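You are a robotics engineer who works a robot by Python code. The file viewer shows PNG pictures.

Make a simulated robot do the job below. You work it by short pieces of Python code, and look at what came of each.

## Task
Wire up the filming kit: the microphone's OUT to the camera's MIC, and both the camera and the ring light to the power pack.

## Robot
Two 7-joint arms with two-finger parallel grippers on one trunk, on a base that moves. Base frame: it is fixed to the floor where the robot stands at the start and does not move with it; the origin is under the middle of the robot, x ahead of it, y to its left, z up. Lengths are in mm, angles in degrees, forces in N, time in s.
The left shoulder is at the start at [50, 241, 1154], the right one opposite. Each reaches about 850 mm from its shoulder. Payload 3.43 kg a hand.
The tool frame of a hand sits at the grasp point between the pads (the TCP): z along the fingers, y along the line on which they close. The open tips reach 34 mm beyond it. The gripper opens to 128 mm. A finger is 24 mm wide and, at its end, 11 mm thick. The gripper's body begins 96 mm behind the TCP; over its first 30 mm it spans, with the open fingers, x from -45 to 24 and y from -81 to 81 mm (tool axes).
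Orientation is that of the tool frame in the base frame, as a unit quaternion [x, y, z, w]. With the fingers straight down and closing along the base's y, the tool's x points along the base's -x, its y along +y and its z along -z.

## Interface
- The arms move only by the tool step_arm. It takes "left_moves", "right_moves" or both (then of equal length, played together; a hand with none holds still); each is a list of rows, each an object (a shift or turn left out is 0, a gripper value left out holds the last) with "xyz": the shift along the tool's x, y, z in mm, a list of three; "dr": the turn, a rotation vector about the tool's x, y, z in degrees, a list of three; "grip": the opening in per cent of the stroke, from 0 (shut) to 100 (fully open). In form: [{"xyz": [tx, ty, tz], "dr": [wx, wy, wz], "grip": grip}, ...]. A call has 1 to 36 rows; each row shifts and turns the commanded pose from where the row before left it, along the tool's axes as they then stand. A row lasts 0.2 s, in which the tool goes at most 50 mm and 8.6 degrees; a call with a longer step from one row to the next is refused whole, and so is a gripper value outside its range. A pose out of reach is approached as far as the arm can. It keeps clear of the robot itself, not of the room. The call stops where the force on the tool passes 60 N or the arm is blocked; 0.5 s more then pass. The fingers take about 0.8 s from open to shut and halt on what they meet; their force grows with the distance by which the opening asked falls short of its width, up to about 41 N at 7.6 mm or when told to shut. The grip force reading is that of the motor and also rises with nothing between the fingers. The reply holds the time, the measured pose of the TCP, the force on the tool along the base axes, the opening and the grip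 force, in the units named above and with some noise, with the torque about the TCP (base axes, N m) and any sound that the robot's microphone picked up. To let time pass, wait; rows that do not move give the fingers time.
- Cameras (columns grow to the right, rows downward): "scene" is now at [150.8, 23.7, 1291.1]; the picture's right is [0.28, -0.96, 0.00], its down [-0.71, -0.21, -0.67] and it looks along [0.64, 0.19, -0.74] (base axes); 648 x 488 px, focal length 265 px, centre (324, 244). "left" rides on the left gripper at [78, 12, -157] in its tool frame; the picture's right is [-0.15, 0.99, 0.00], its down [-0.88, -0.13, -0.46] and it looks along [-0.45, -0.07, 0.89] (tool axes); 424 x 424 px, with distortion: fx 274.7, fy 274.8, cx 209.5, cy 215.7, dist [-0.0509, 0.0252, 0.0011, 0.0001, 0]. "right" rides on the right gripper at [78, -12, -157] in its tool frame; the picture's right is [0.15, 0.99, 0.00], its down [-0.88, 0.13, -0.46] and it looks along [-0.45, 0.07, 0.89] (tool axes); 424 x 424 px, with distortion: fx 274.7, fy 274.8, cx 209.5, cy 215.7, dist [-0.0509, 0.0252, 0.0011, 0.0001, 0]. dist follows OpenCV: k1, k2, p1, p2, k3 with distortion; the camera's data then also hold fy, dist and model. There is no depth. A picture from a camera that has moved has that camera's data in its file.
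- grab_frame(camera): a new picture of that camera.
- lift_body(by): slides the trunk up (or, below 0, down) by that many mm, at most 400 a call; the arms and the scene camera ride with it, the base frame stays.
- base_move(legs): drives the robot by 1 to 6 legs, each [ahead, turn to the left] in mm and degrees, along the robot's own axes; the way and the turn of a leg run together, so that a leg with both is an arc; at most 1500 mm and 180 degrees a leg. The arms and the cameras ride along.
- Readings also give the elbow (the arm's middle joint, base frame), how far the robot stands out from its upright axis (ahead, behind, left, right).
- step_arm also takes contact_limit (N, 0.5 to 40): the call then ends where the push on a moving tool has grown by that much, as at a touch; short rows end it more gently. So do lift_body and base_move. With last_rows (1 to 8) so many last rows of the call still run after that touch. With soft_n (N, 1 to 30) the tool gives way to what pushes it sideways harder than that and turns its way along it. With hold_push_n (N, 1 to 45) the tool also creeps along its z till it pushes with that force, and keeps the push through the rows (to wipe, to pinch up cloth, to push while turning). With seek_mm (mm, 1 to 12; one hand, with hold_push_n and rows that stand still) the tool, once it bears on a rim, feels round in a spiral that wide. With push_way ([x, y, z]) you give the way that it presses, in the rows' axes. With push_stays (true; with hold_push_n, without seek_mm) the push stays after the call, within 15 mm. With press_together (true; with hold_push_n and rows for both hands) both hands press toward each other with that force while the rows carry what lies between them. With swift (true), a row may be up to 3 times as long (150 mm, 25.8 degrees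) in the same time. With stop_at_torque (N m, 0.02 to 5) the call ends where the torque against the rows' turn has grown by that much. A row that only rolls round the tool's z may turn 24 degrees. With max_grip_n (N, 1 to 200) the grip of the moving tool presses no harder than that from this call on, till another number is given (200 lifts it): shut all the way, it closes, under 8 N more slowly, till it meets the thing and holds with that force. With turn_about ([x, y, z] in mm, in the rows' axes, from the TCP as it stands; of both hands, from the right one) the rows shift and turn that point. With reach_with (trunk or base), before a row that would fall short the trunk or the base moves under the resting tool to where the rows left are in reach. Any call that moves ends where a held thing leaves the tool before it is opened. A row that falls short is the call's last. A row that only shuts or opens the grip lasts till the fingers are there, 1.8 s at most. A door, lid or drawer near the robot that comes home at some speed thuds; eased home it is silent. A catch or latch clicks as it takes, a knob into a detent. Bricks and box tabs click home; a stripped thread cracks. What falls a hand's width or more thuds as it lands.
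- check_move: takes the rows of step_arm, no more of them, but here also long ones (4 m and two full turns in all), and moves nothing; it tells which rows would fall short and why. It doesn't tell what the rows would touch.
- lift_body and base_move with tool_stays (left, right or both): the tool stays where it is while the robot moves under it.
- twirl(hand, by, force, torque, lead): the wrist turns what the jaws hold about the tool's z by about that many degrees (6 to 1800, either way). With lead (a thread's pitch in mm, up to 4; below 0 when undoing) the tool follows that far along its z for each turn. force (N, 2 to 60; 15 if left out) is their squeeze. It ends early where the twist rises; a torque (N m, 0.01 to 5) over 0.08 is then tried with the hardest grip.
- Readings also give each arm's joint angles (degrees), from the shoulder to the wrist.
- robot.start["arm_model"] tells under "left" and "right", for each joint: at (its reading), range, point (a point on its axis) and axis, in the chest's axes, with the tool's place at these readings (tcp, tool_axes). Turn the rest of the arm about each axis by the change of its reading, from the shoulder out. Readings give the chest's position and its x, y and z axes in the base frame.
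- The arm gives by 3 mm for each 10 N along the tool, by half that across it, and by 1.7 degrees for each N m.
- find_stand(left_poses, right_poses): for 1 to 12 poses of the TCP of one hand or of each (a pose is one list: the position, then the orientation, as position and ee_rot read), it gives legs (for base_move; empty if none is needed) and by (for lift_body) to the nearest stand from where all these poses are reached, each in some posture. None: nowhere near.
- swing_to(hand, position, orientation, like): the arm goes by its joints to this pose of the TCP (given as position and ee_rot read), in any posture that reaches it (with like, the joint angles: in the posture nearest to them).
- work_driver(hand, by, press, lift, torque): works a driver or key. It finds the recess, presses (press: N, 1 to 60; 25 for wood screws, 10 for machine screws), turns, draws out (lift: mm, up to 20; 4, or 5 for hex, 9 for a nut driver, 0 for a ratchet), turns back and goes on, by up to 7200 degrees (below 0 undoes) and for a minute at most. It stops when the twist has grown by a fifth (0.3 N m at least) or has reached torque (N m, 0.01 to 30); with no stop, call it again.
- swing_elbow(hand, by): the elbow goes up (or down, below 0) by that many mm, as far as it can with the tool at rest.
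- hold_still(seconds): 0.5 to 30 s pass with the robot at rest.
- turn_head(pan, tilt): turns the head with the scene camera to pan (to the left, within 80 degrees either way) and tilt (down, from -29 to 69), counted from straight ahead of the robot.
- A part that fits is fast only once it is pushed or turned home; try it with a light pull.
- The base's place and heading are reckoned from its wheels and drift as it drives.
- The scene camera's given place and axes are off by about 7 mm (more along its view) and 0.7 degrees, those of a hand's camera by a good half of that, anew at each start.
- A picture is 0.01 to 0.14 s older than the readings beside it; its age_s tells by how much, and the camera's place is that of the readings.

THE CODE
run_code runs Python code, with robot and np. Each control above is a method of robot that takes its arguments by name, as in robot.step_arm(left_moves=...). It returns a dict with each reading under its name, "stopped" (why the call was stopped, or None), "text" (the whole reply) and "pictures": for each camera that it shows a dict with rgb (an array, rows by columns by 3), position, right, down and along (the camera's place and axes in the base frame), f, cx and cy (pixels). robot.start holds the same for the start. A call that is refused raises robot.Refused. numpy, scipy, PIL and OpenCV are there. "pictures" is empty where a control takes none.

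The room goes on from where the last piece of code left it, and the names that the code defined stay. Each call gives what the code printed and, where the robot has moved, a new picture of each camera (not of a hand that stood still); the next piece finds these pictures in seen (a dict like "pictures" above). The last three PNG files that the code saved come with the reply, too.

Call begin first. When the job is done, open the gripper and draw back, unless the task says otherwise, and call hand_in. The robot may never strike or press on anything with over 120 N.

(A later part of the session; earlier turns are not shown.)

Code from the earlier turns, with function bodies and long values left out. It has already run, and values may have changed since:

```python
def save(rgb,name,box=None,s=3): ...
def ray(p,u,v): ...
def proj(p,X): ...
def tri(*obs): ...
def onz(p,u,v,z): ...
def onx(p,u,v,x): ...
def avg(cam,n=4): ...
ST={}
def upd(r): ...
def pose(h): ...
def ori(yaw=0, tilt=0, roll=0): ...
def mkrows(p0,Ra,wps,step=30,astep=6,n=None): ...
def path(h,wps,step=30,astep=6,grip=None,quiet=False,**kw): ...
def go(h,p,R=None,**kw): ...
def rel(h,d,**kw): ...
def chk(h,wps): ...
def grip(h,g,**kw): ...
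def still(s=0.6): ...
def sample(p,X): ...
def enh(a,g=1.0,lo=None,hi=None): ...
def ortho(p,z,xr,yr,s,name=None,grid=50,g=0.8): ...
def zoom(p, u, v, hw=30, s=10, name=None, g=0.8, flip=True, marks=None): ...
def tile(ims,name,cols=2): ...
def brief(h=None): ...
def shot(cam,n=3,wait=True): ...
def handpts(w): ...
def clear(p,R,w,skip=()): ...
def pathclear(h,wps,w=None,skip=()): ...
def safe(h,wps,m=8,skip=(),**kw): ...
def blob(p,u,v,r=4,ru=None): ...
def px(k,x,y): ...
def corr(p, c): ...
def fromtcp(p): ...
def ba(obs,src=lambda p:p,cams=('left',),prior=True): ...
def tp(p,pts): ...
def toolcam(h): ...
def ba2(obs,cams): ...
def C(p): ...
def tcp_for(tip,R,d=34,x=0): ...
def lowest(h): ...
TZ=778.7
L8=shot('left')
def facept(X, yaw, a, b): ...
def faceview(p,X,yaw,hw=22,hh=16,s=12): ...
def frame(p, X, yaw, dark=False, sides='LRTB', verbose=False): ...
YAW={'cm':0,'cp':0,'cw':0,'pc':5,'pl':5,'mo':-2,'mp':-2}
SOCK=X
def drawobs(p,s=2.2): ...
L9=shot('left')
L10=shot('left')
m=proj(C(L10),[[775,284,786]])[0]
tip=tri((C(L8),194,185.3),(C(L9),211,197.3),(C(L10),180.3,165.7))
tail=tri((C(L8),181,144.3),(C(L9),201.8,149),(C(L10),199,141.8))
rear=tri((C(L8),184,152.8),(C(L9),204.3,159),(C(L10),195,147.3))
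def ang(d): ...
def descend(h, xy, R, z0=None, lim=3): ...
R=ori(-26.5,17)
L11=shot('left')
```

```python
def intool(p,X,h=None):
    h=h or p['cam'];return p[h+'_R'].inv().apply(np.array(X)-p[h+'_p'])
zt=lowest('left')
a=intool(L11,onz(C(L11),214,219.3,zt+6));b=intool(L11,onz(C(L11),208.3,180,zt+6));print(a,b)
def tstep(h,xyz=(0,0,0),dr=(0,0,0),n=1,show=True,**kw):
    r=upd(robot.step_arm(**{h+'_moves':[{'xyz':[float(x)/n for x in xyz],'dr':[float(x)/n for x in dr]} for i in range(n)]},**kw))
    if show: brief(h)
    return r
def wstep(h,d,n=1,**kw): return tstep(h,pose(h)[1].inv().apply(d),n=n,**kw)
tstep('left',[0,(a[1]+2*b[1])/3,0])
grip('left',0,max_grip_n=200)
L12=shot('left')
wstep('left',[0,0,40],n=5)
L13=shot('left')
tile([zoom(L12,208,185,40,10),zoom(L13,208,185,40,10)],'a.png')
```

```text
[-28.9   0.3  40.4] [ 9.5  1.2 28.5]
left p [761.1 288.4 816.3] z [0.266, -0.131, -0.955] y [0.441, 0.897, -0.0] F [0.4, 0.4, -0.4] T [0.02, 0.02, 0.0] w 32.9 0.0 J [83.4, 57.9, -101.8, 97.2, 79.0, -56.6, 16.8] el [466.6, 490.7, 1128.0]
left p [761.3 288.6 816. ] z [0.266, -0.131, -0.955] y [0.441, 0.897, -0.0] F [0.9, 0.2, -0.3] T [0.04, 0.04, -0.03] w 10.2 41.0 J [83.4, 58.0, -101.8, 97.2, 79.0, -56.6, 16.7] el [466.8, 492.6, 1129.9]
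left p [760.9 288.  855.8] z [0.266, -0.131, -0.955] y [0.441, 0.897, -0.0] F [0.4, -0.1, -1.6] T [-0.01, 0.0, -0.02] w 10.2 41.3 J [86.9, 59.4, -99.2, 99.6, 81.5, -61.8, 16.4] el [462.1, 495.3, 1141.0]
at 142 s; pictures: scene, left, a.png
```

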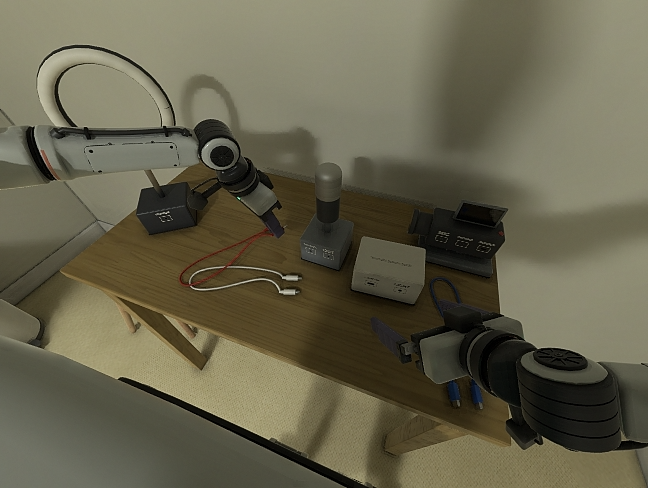

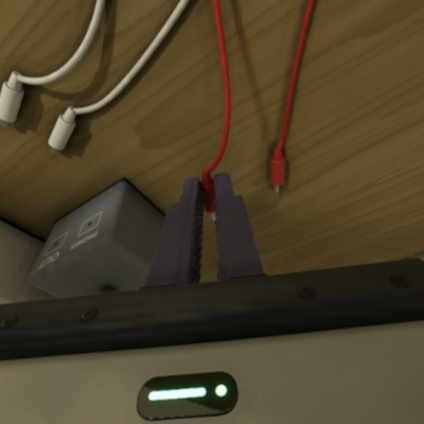

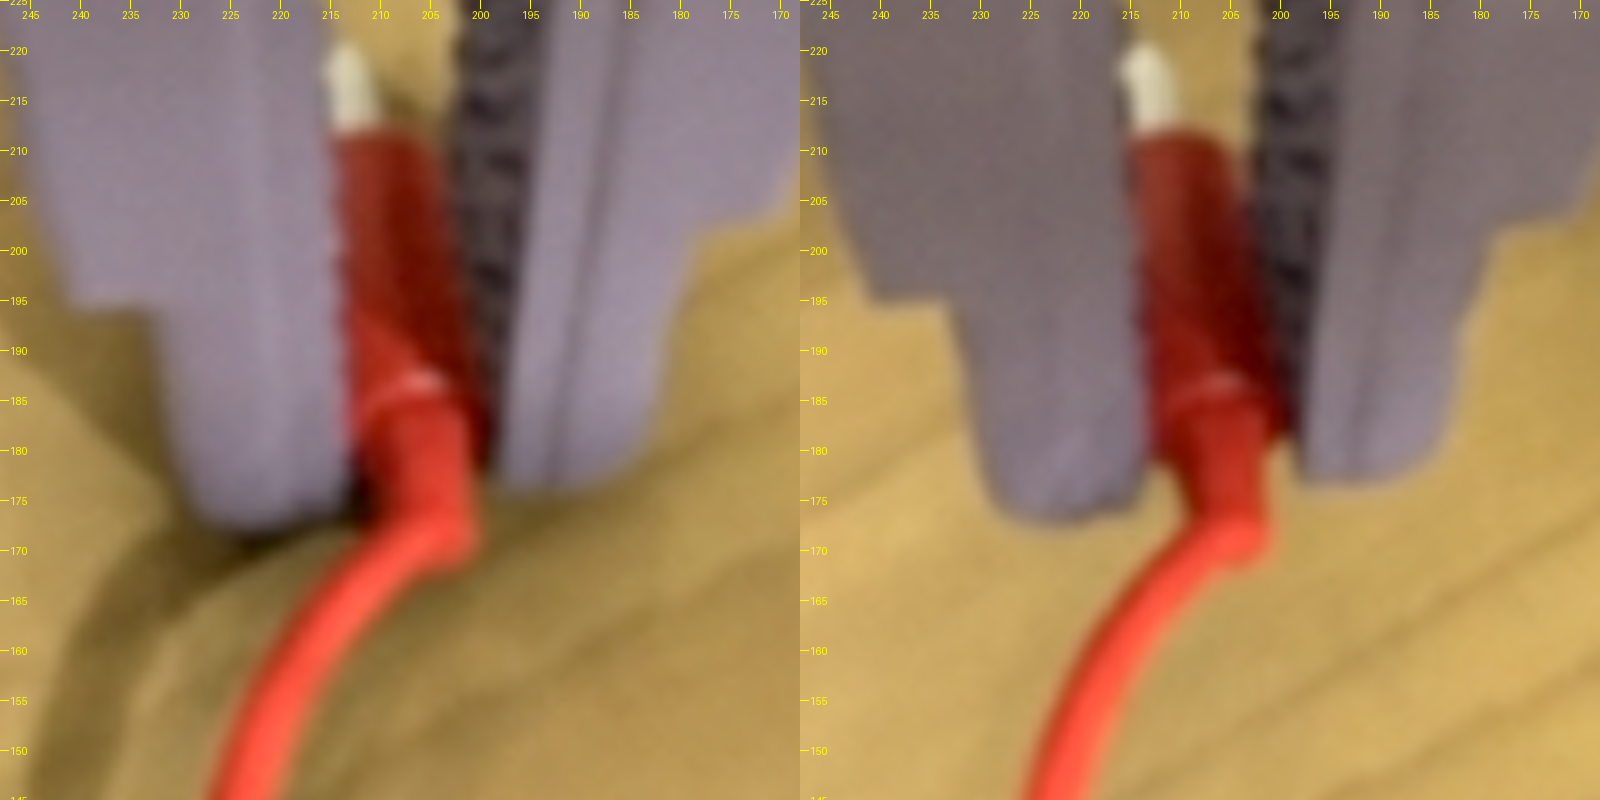

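```python
TIP={'left':intool(L12,onz(C(L12),213.7,219.6,zt+6))};print(TIP)
def nrm(yaw): return np.array([np.cos(np.radians(yaw)),np.sin(np.radians(yaw)),0])
def tipw(h): p,R=pose(h);return p+R.apply(TIP[h])
def tcp4(h,X,R): return np.array(X)-R.apply(TIP[h])
safe('right',[([600,-120,900],ori(20,35))])
YAW['mo']=-2.4
R=ori(-2.4,16)
safe('left',[([690,280,875],ori(-20,16)),(tcp4('left',SOCK['mo']-nrm(-2.4)*35+[0,0,10],R),R)],step=15)
safe('left',[(tcp4('left',SOCK['mo']-nrm(-2.4)*14,R),R)],step=6,contact_limit=4)
L14=shot('left')
zoom(L14,215,205,60,8,'a.png',marks=proj(C(L14),[SOCK['mo'],SOCK['mp'],tipw('left')]))
```

```text
{'left': array([-29. ,   0.1,  40.2])}
Traceback (most recent call last):
  File "code44", line 6, in <module>
    safe('right',[([600,-120,900],ori(20,35))])
    ~~~~^^^^^^^^^^^^^^^^^^^^^^^^^^^^^^^^^^^^^^^
  File "code19", line 44, in safe
    if not t.startswith('every row is in reach'): raise Exception(t)
                                                  ^^^^^^^^^^^^^^^^^^
Exception: right hand would fall short: row 3 (row 3: joint 4 at its end (1 is at the shoulder); short by 26.0 mm and 5.0 degrees; the last pose is in reach with the trunk moved by 50.0 mm; with reach_with the robot looks for a place from which the rows are in reach)
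at 142 s; pictures: scene
```

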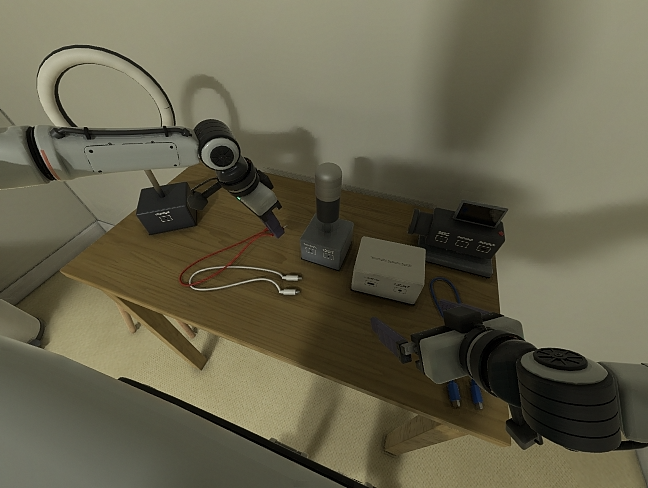

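```python
YAW['mo']=-2.4
R=ori(-2.4,16)
safe('left',[([690,280,875],ori(-20,16)),(tcp4('left',SOCK['mo']-nrm(-2.4)*35+[0,0,10],R),R)],step=15)
safe('left',[(tcp4('left',SOCK['mo']-nrm(-2.4)*14,R),R)],step=6,contact_limit=4)
L14=shot('left');R14=shot('right',wait=False)
m=proj(C(R14),[SOCK['mo'],tipw('left')])
tile([zoom(L14,215,205,50,8,marks=proj(C(L14),[SOCK['mo'],SOCK['mp'],tipw('left')])),zoom(R14,*m[1],40,10,marks=m)],'a.png')
```

```text
left p [666.6 144.1 866.1] z [0.273, -0.014, -0.962] y [0.047, 0.999, -0.002] F [-0.4, -0.1, 0.2] T [0.02, 0.01, -0.04] w 10.2 41.1 J [88.2, 42.7, -99.8, 121.4, 67.4, -78.1, 79.7] el [528.3, 434.7, 1139.7]
left p [685.8 144.5 853.2] z [0.271, -0.009, -0.962] y [0.04, 0.999, 0.002] F [0.0, 0.4, -0.7] T [-0.02, -0.02, 0.0] w 10.2 41.4 J [86.8, 41.1, -99.9, 116.6, 66.8, -76.5, 77.4] el [531.7, 427.3, 1133.4]
at 148 s; pictures: scene, left, a.png
```

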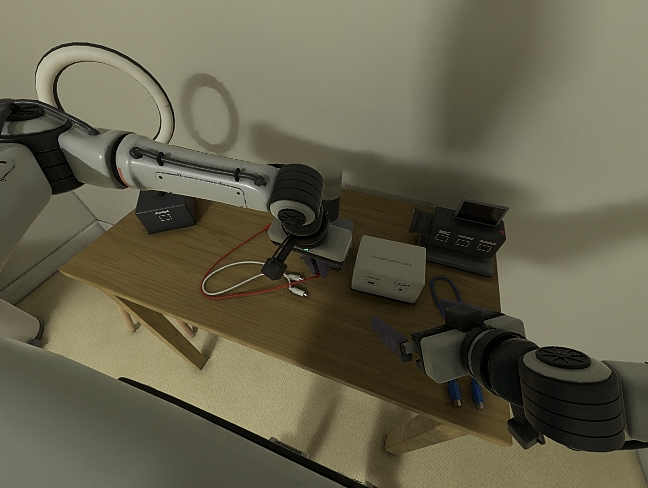

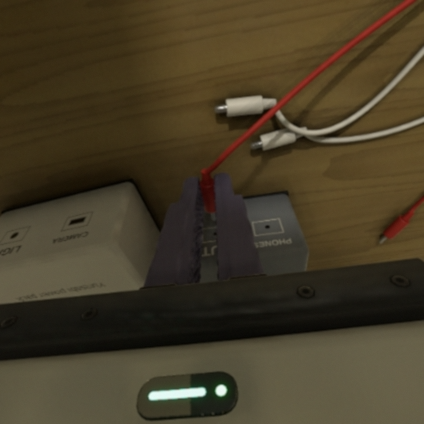

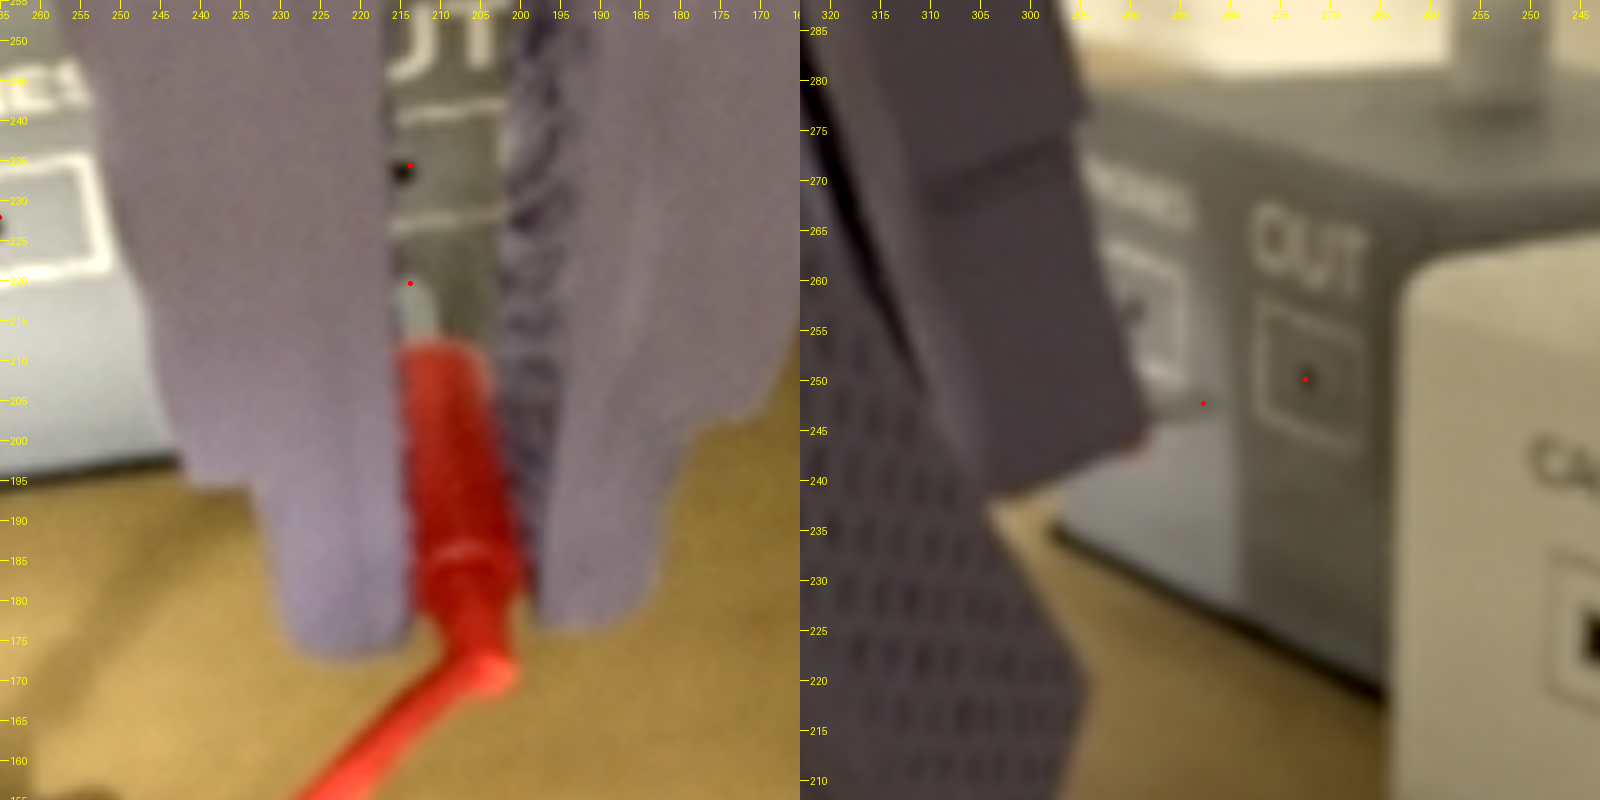

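```python
def offs(d,yaw): n=nrm(yaw);return np.array([d@n,d@[-n[1],n[0],0],d[2]])
H=tri((C(L14),214.8,233.6),(C(R14),272.3,250.2));T=tri((C(L14),213.7,219.7),(C(R14),282,247.5));print(H,T,offs(H[0]-T[0],-2.4),tipw('left'))
d=H[0]-T[0]-nrm(-2.4)*4
wstep('left',d,n=3,contact_limit=4)
L15=shot('left');R15=shot('right',wait=False)
m=proj(C(R15),[SOCK['mo'],tipw('left')])
tile([zoom(L15,213,220,20,20),zoom(R15,*m[0],20,20)],'a.png');print(tipw('left'),proj(C(L15),[SOCK['mo'],H[0]]),m)
```

```text
(array([739.9, 141.4, 823.9]), array([0.5, 0.5])) (array([725.1, 143. , 821.9]), array([0.2, 0.2])) [14.8 -1.   2. ] [724.3 143.1 822.4]
left p [696.1 141.4 856.9] z [0.271, -0.009, -0.962] y [0.038, 0.999, 0.001] F [0.1, 0.7, -0.2] T [-0.04, -0.01, -0.03] w 10.2 41.0 J [87.0, 40.3, -99.3, 114.3, 67.8, -76.4, 75.9] el [535.6, 424.5, 1135.2]
[734.9 140.  826.1] [[215.1 221.8]
 [216.2 221.7]] [[272.5 250.1]
 [274.8 250.8]]
at 149 s; pictures: scene, left, a.png
```

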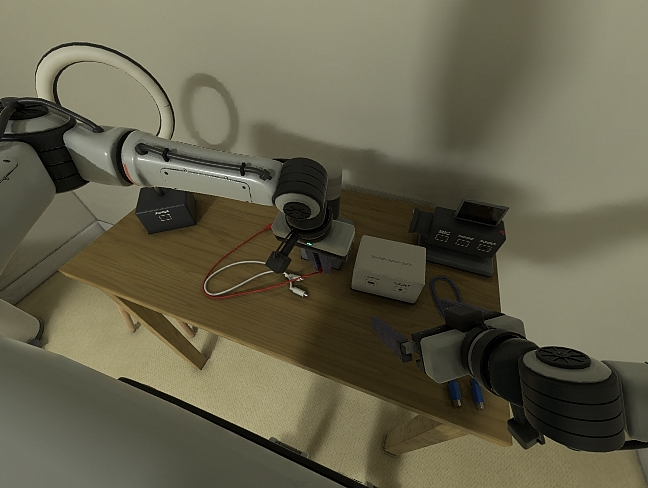

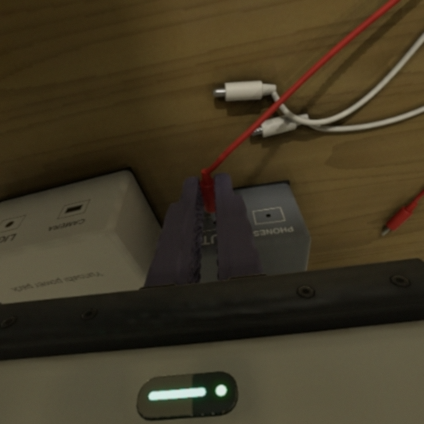

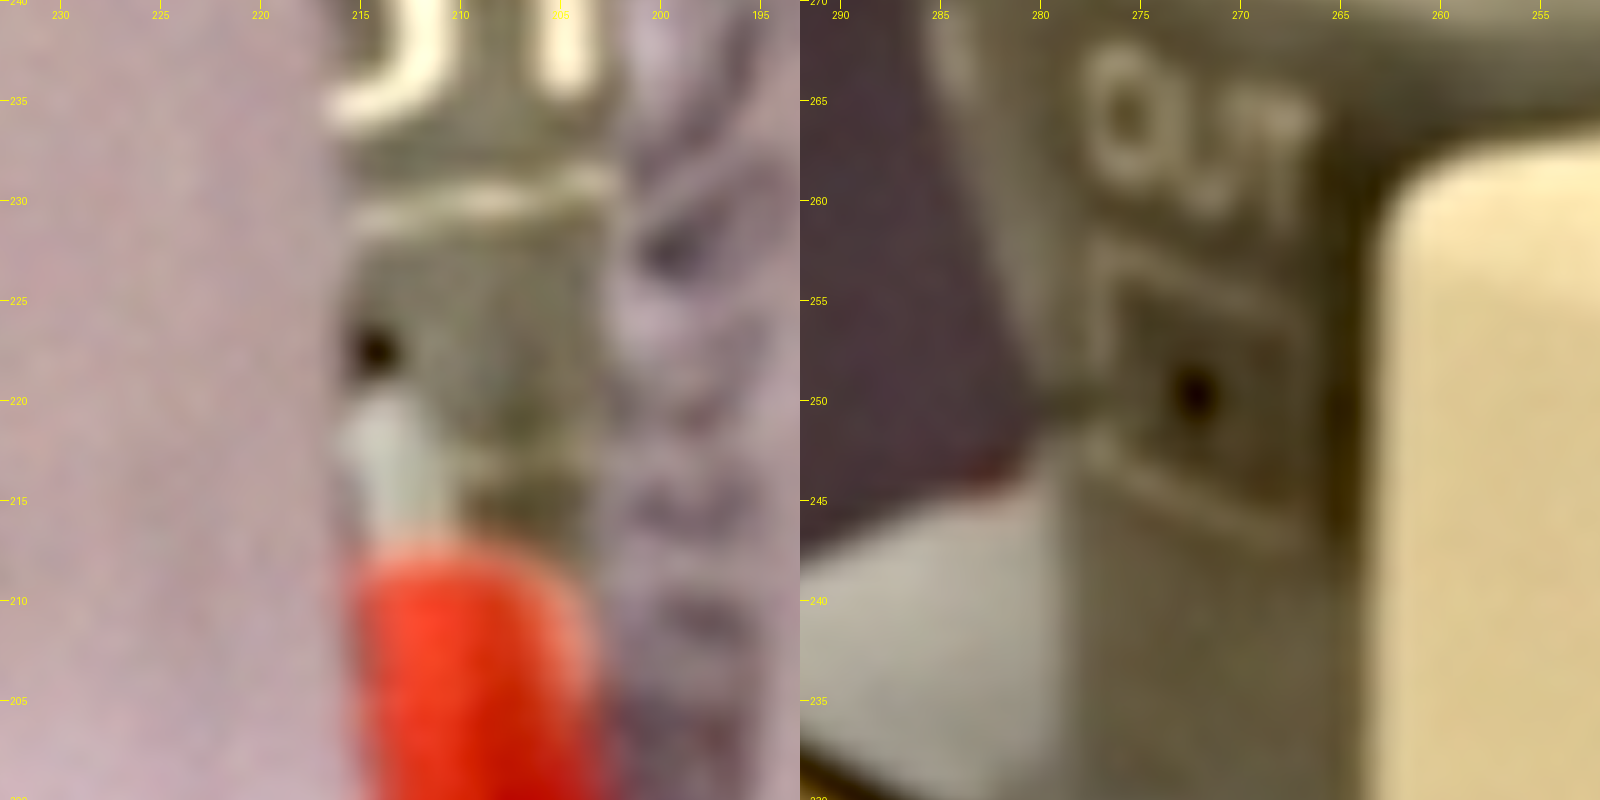

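```python
def fwd(h,yaw,dist,lim,step=0.6,lat=(0,0),**kw):
    n=nrm(yaw);d=n*dist+np.array([-n[1],n[0],0])*lat[0]+np.array([0,0,lat[1]])
    r=wstep(h,d,n=int(min(36,max(1,np.ceil(abs(dist)/step)))),show=False,**({'contact_limit':lim} if lim else {}),**kw)
    t=r['text'];ex=[l for l in t.split('\n') if not l.startswith(('time_s','left_','right_','trunk travel','robot x','stands out','chest ','head pan')) and 'joints allow' not in l]
    still(0.5)
    print('tip',tipw(h),'F(n,l,u)',offs(np.array(ST[h+'_contact_force']),yaw),'T',ST[h+'_torque'],'w',ST[h+'_grip_width'],ex)
    return r
fwd('left',-2.4,18,4)
L15=shot('left');R15=shot('right',wait=False)
tile([zoom(L15,213,205,40,10),zoom(R15,*m[0],20,20)],'a.png')
```

```text
tip [744.  141.1 824.8] F(n,l,u) [ 0.9  0.2 -1. ] T [0.0, -0.07, 0.0] w 10.2 ["stopped in row 17 (left hand): the force on the tool changed by as much as was asked; the commanded pose now lies on the row's line, as far along as the tool got"]
at 154 s; pictures: scene, left, a.png
```

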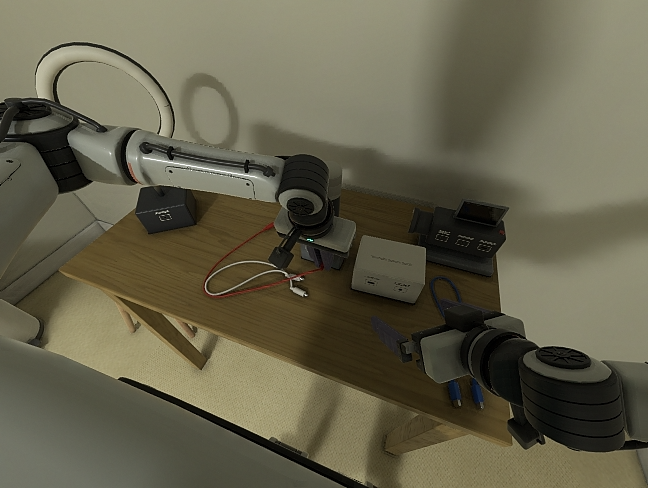

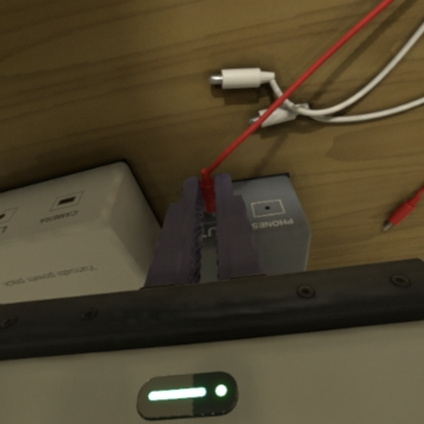

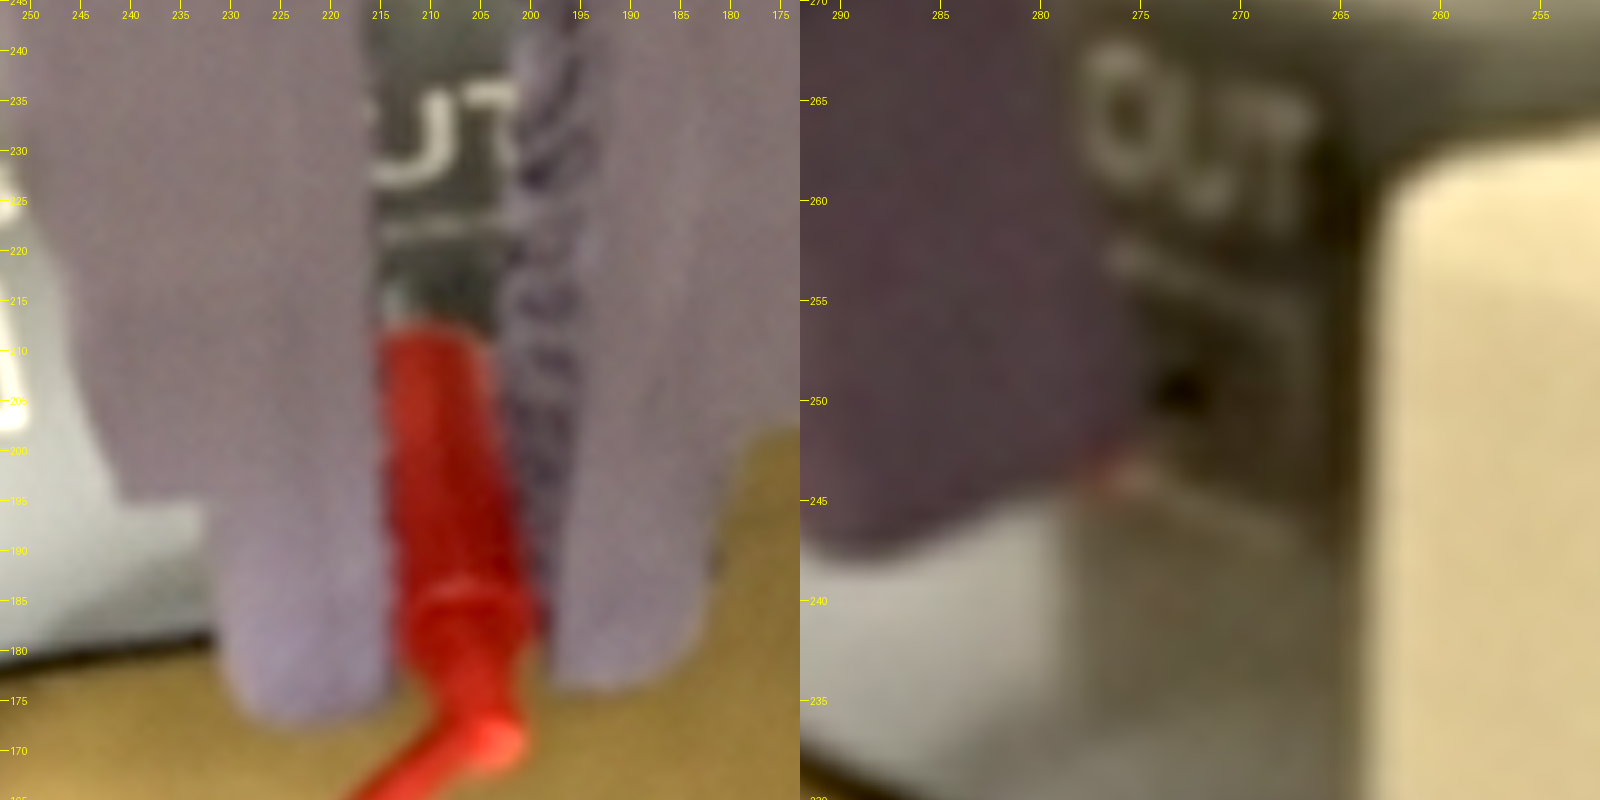

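```python
fwd('left',-2.4,11,10,step=0.6)
L16=shot('left');R16=shot('right',wait=False)
tile([zoom(L16,213,205,40,10),zoom(R16,*m[0],20,20)],'a.png')
```

```text
tip [750.1 140.  822.5] F(n,l,u) [-9.3  0.6  0.5] T [0.02, 0.26, 0.01] w 10.3 []
at 159 s; pictures: scene, left, a.png
```

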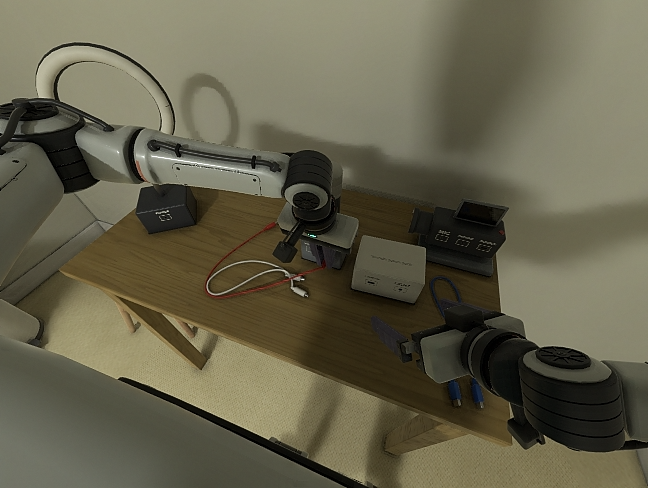

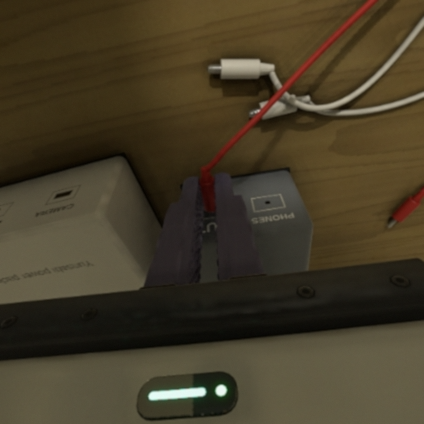

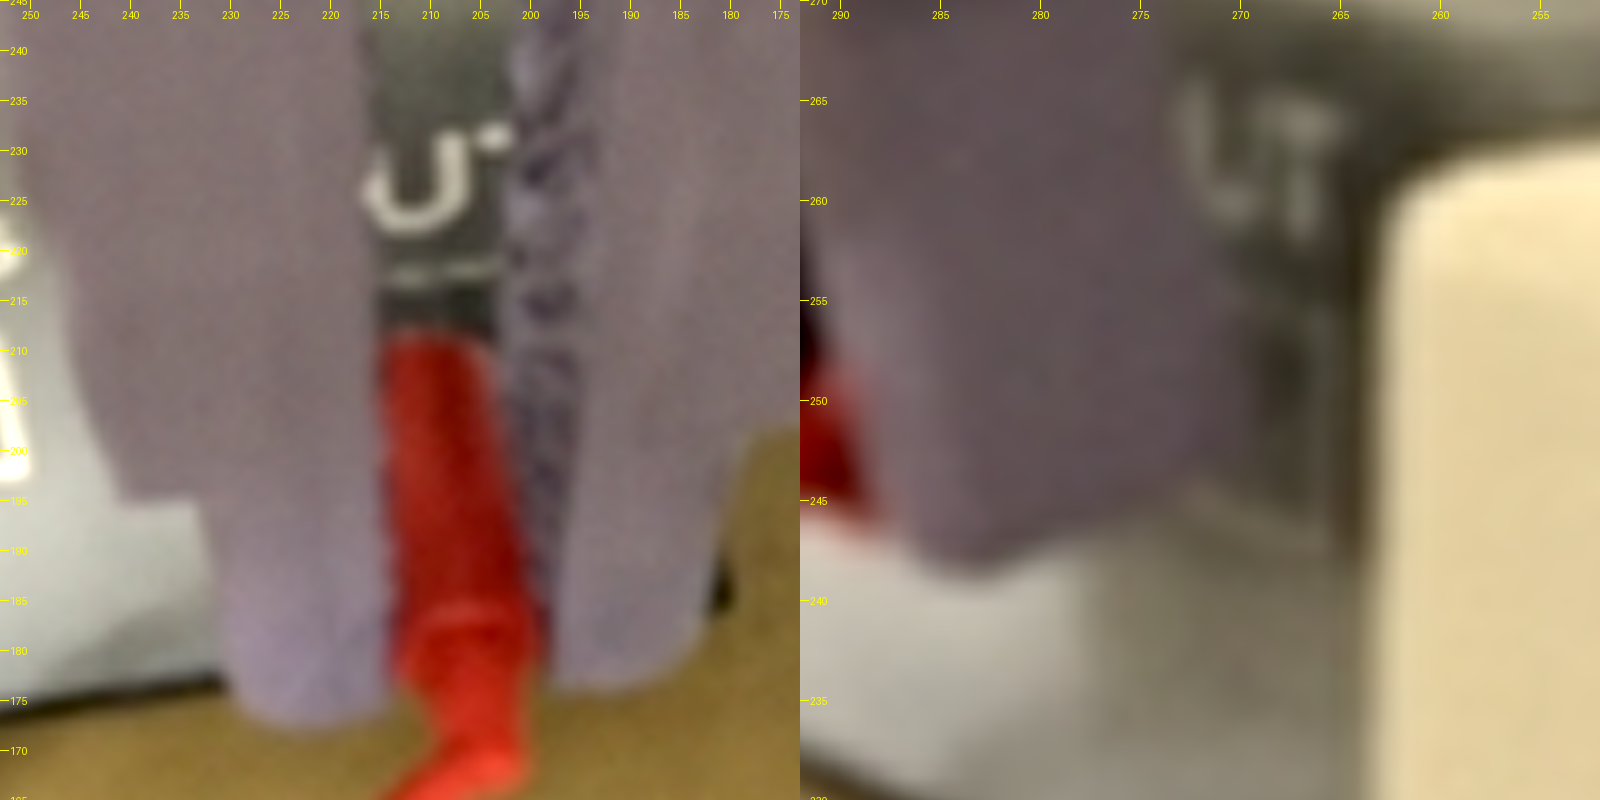

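```python
fwd('left',-2.4,2.5,None,step=0.5)
L17=shot('left');R17=shot('right',wait=False)
tile([zoom(L17,213,205,40,10),zoom(R17,*m[0],20,20)],'a.png')
for p in(L14,L15,L16,L17):
    g=proj(C(p),[SOCK['mp']])[0];print(blob(p,g[0]+1,g[1],3.5))
```

```text
tip [753.2 138.7 823.9] F(n,l,u) [-9.4  0.7  0.1] T [0.02, 0.29, 0.02] w 10.3 []
[266.9 226.4]
[267.  207.5]
[267.2 202.1]
[266.9 201.2]
at 161 s; pictures: scene, a.png
```

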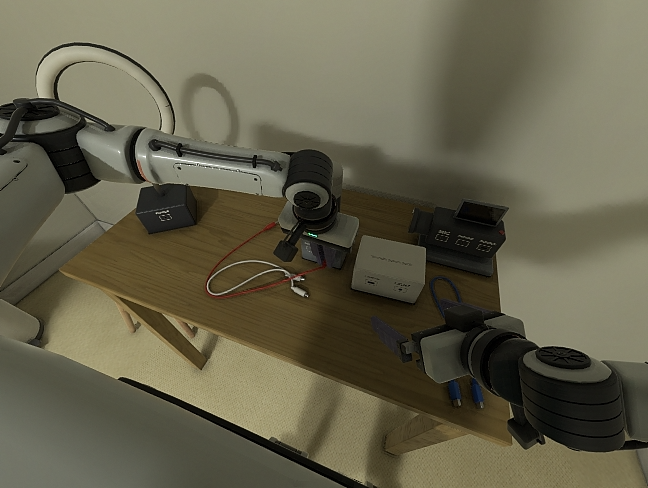

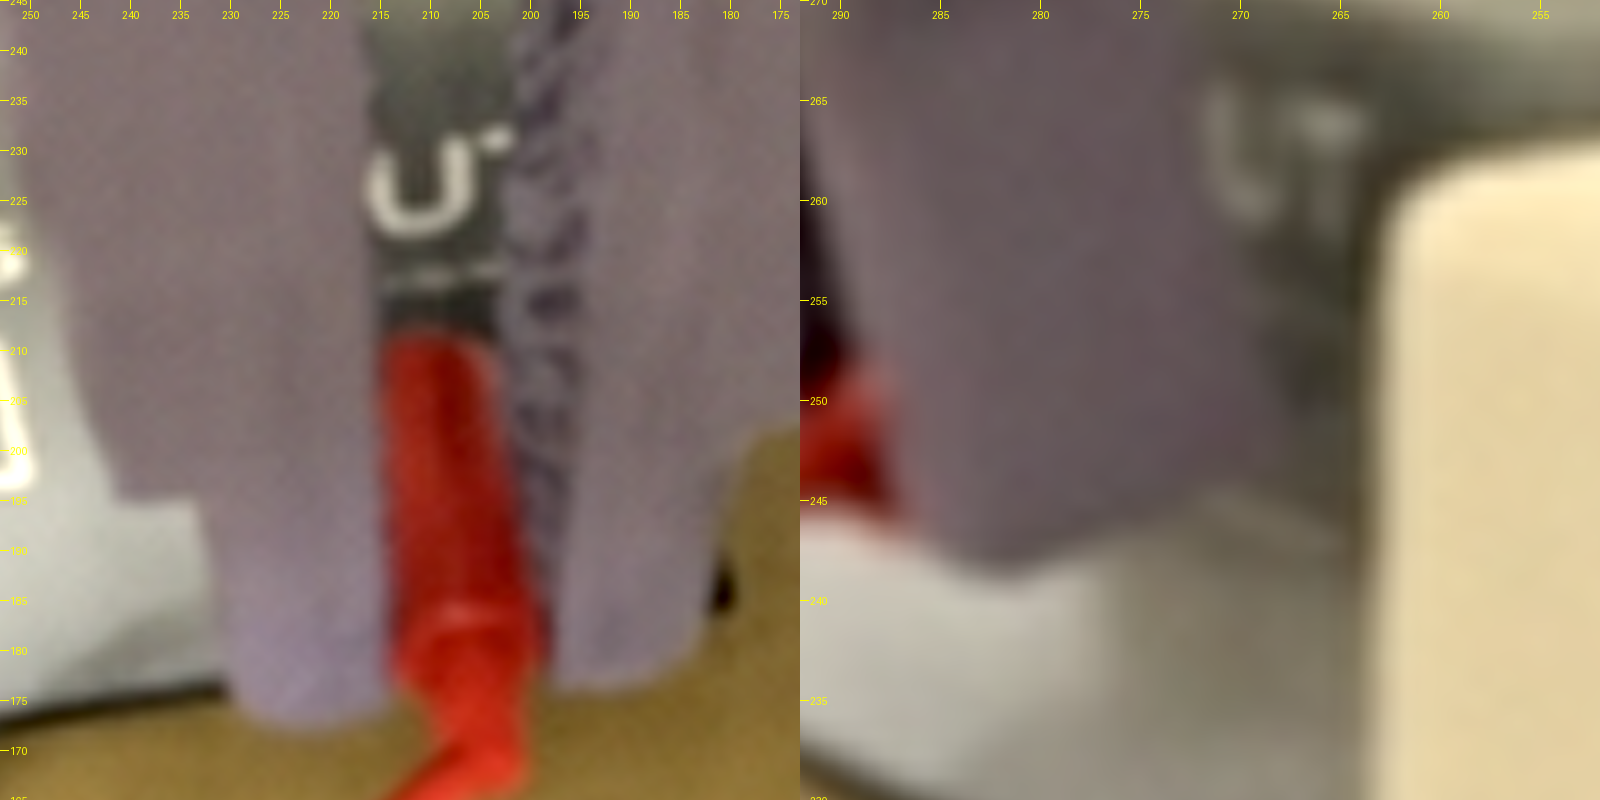

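```python
fwd('left',-2.4,-2,None,step=0.7)
grip('left',24)
wstep('left',[-12,0,45],n=6)
L18=shot('left')
safe('left',[([660,270,930],ori(-2,16))],m=5)
safe('right',[([660,-20,920],ori(50,35)),([712,70,905],ori(78,35))])
R18=shot('right')
m=proj(C(R18),[SOCK['mo']])
tile([zoom(L18,205,175,40,10),zoom(R18,*m[0],40,10)],'a.png')
```

```text
tip [753.3 138.9 824.1] F(n,l,u) [-6.2  0.7  0.2] T [0.03, 0.18, 0.03] w 10.3 []
left p [714.7 140.2 855.4] z [0.26, -0.009, -0.966] y [0.038, 0.999, 0.001] F [0.4, 0.5, -0.1] T [0.0, -0.03, -0.03] w 30.4 0.2 J [86.4, 38.6, -98.5, 109.5, 69.2, -76.1, 72.5] el [541.2, 418.5, 1131.2]
left p [703.9 140.8 900.3] z [0.275, -0.011, -0.961] y [0.038, 0.999, -0.001] F [-0.1, -0.5, -0.1] T [0.02, 0.01, -0.04] w 30.4 0.1 J [90.4, 40.5, -95.0, 114.0, 73.0, -80.6, 73.4] el [533.1, 423.8, 1149.7]
left p [661.  270.4 931.7] z [0.275, -0.013, -0.961] y [0.041, 0.999, -0.002] F [0.0, 0.4, 0.4] T [0.0, 0.0, 0.0] w 30.4 0.1 J [93.9, 68.2, -93.1, 126.6, 78.0, -80.5, 57.4] el [422.1, 518.6, 1159.8]
Traceback (most recent call last):
  File "code50", line 7, in <module>
    safe('right',[([660,-20,920],ori(50,35)),([712,70,905],ori(78,35))])
    ~~~~^^^^^^^^^^^^^^^^^^^^^^^^^^^^^^^^^^^^^^^^^^^^^^^^^^^^^^^^^^^^^^^^
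  File "code19", line 44, in safe
    if not t.startswith('every row is in reach'): raise Exception(t)
                                                  ^^^^^^^^^^^^^^^^^^
Exception: right hand would fall short: row 7 (row 7: joint 7 at its end (1 is at the shoulder); short by 23.0 mm and 6.0 degrees; another posture of the arm reaches the last pose; with reach_with the robot looks for a place from which the rows are in reach)
at 168 s; pictures: scene, left
```

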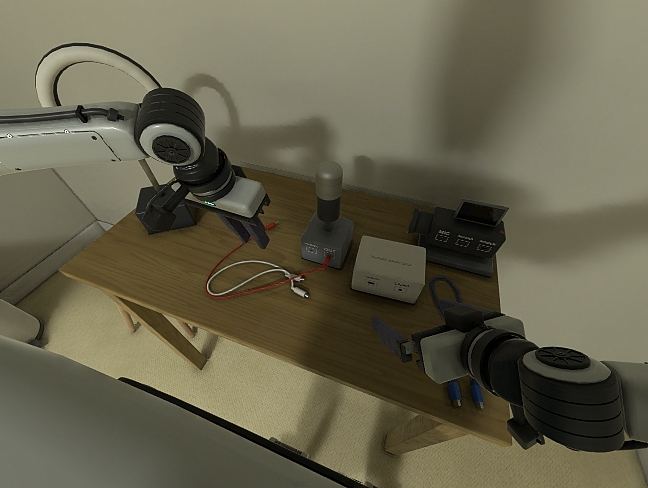

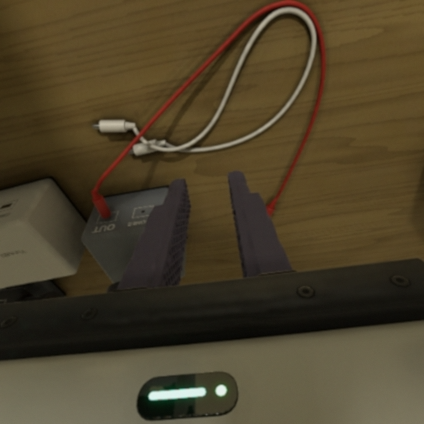

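```python
safe('right',[([660,-20,920],ori(45,38)),([735,30,905],ori(58,45))])
R18=shot('right')
m=proj(C(R18),[SOCK['mo']]);print(C(R18)['position'])
tile([zoom(L18,205,175,40,10),zoom(R18,*m[0],40,10)],'a.png')
```

```text
right p [732.6  29.7 905.8] z [0.372, 0.601, -0.707] y [-0.85, 0.527, 0.0] F [0.0, 0.8, -0.2] T [0.02, 0.02, 0.02] w 127.7 0.0 J [106.5, 25.3, -124.5, 108.1, -121.1, 20.5, -130.6] el [564.9, -360.1, 1219.0]
[ 657.5 -116.2  959.5]
at 170 s; pictures: scene, right, a.png
```

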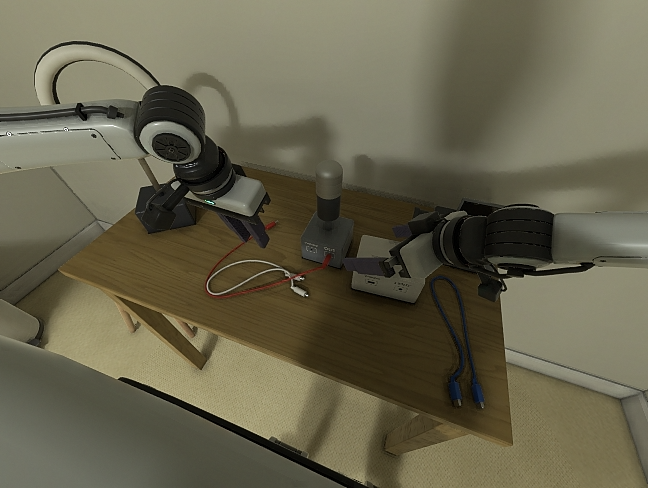

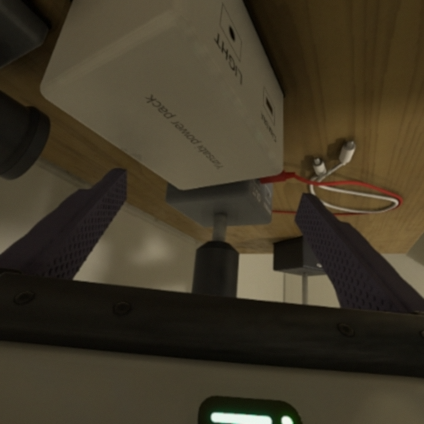

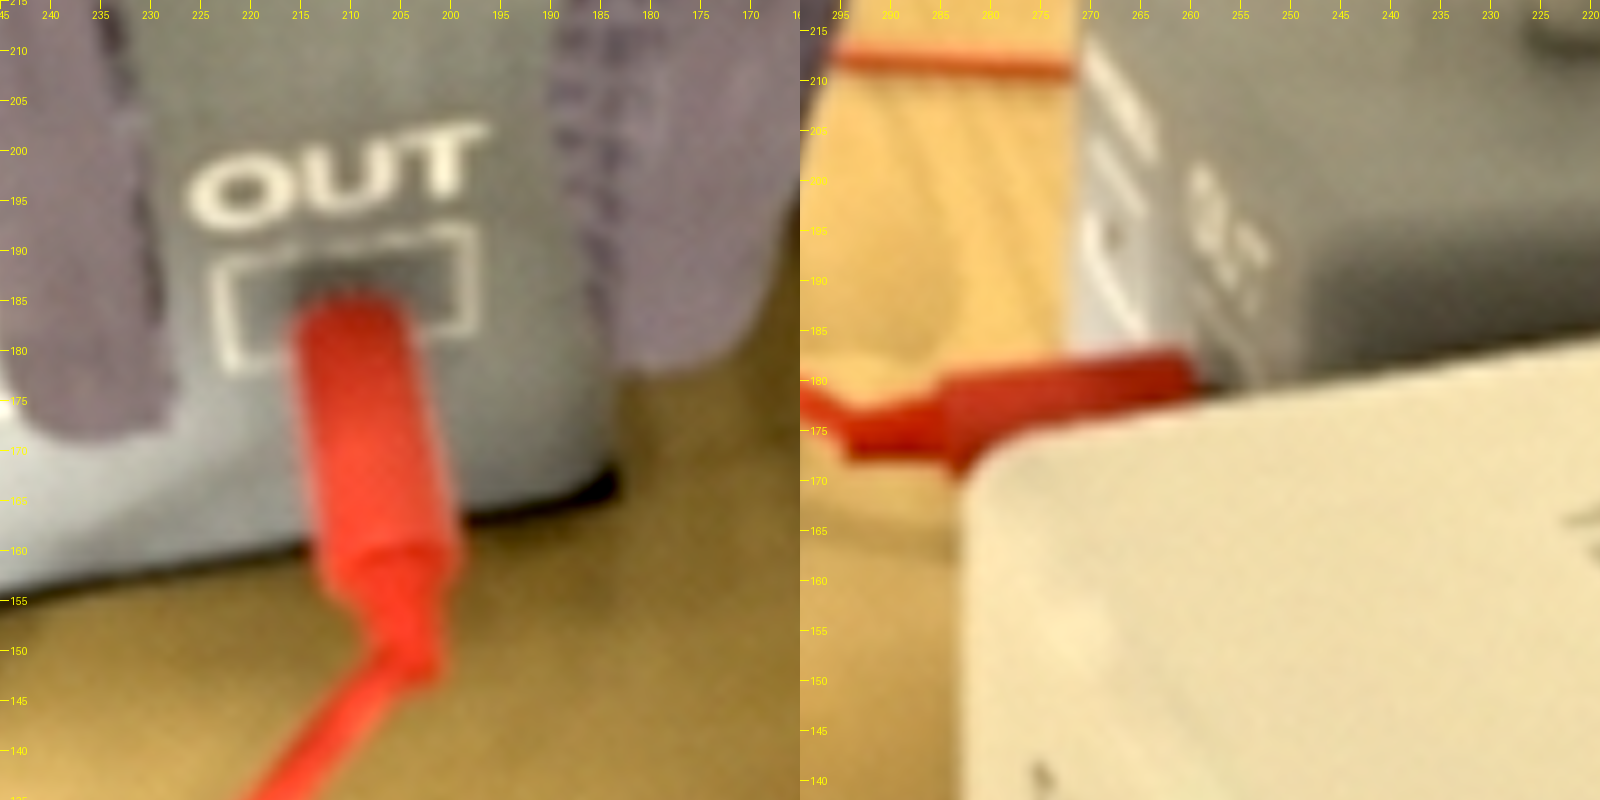

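```python
safe('right',[([742,75,915],ori(55,25))],m=6)
R19=shot('right')
m=proj(C(R19),[SOCK['mo']]);print(C(R19)['position'])
zoom(R19,*m[0],40,12,'a.png')
```

```text
right p [743.8  74.6 914.3] z [0.236, 0.346, -0.908] y [-0.822, 0.57, 0.004] F [-0.5, 0.2, 0.2] T [0.02, -0.01, -0.01] w 127.7 0.1 J [109.7, 6.5, -119.6, 88.0, -77.1, 41.7, -158.0] el [578.5, -261.6, 1249.4]
[ 677.9  -43.4 1021. ]
at 172 s; pictures: scene, right, a.png
```

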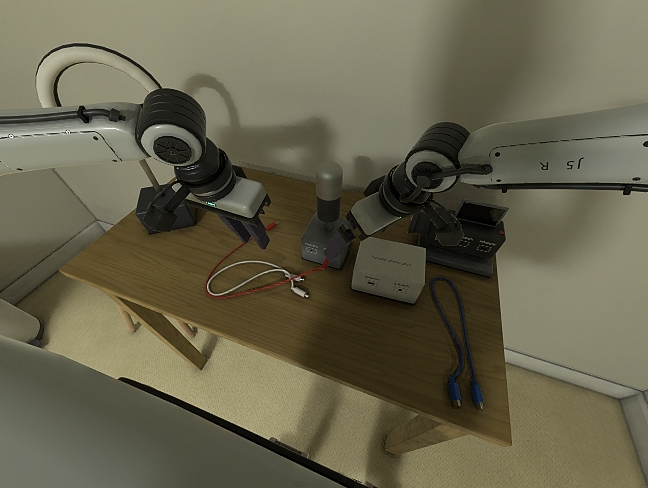

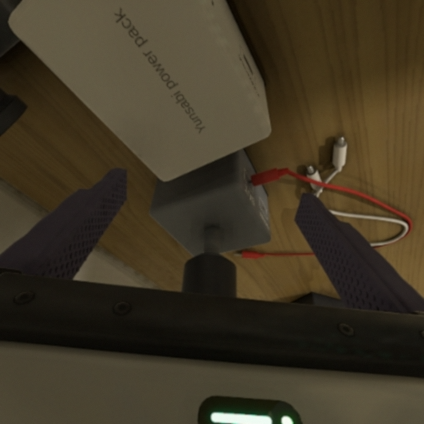

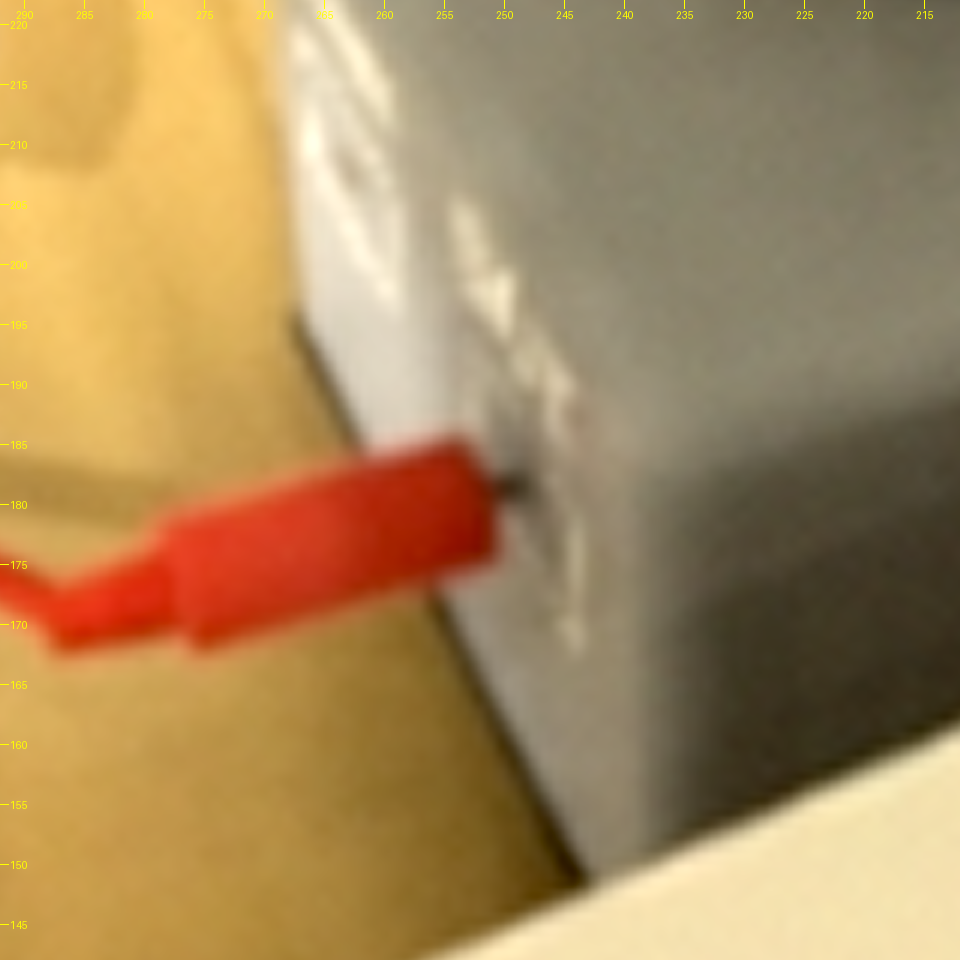

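```python
from scipy.spatial import cKDTree
def dense(w):
    P=[]
    for s in(1,-1):
        for z in np.arange(-96,35,10):
            t=11 if z>10 else 20
            P+=[(x,s*y,z) for x in(-12,12) for y in(w/2,w/2+t)]
    for z in np.arange(-96,-161,-16):
        P+=[(x,y,z) for x in np.linspace(-45,24,5) for y in np.linspace(-88,88,12)]
    for z in np.arange(-170,-291,-20): P+=[(55*np.cos(a),55*np.sin(a),z) for a in np.arange(0,6.28,0.3)]
    P+=[(x,y,z) for x in(55,75,95,115) for y in(-38,-12,12,38) for z in(-140,-160,-180,-200)]
    return np.array(P,float)
def hh(pl,Rl,wl,pr,Rr,wr): return cKDTree(Rl.apply(dense(wl))+pl).query(Rr.apply(dense(wr))+pr)[0].min()
uv,off,size=frame(C(L18),SOCK['mo']+[4,-1,0],-3,sides='LRT',verbose=True)
o,d=ray(C(L18),*uv);print(onz(C(L18),*uv,824.4), tri((C(L18),*uv),(C(R19),248.5,181.5)))
print('body rear',tri((C(L18),206.5,157.5),(C(R19),277.3,173.2)),'tail',tri((C(L18),204,148.3),(C(R19),287.3,170)))
for yw,tl in[(65,45),(75,45),(75,55),(85,50)]:
    Rr=ori(yw,tl);pr=tcp_for([816,128,862],Rr);Rl=ori(-3,45);pl=tcp_for([730,139,822],Rl)
    print(yw,tl,hh(pl,Rl,32,pr,Rr,0).round(),{k:round(v) for k,v in clear(pr,Rr,0).items() if v<40});chk('right',[(pr,Rr)])
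```

```text
off [-0.91, 4.46] size [23.07, nan]
[746.7 138.2 824.4] (array([743.2, 137.8, 826.2]), array([1.8, 1.8]))
body rear (array([713.2, 140.5, 822.1]), array([0.5, 0.5])) tail (array([703.6, 140. , 822.6]), array([0.3, 0.3]))
65 45 20.0 {'micbase': 1, 'michead': -5, 'pack': 25}
right hand would fall short: row 2 (row 2: joint 7 at its end (1 is at the shoulder); short by 16.0 mm and 5.0 degrees; another posture of the arm reaches the last pose; with reach_with the robot looks for a place from which the rows are in reach)
75 45 39.0 {'micbase': 1, 'michead': -4, 'pack': 28}
right hand would fall short: row 2, 3 (row 2: joint 7 at its end (1 is at the shoulder); short by 19.0 mm and 7.0 degrees; another posture of the arm reaches the last pose; with reach_with the robot looks for a place from which the rows are in reach)
75 55 40.0 {'micbase': -1, 'michead': -2, 'pack': 13, 'cambody': 31}
right hand would fall short: row 2, 3 (row 2: joint 7 at its end (1 is at the shoulder); short by 16.0 mm and 8.0 degrees; another posture of the arm reaches the last pose; with reach_with the robot looks for a place from which the rows are in reach)
85 50 57.0 {'micbase': 0, 'michead': -2, 'pack': 24, 'cambody': 23}
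right hand would fall short: row 2, 3, 4 (row 2: joint 7 at its end (1 is at the shoulder); short by 17.0 mm and 8.0 degrees; another posture of the arm reaches the last pose; with reach_with the robot looks for a place from which the rows are in reach)
at 172 s; pictures: scene
```

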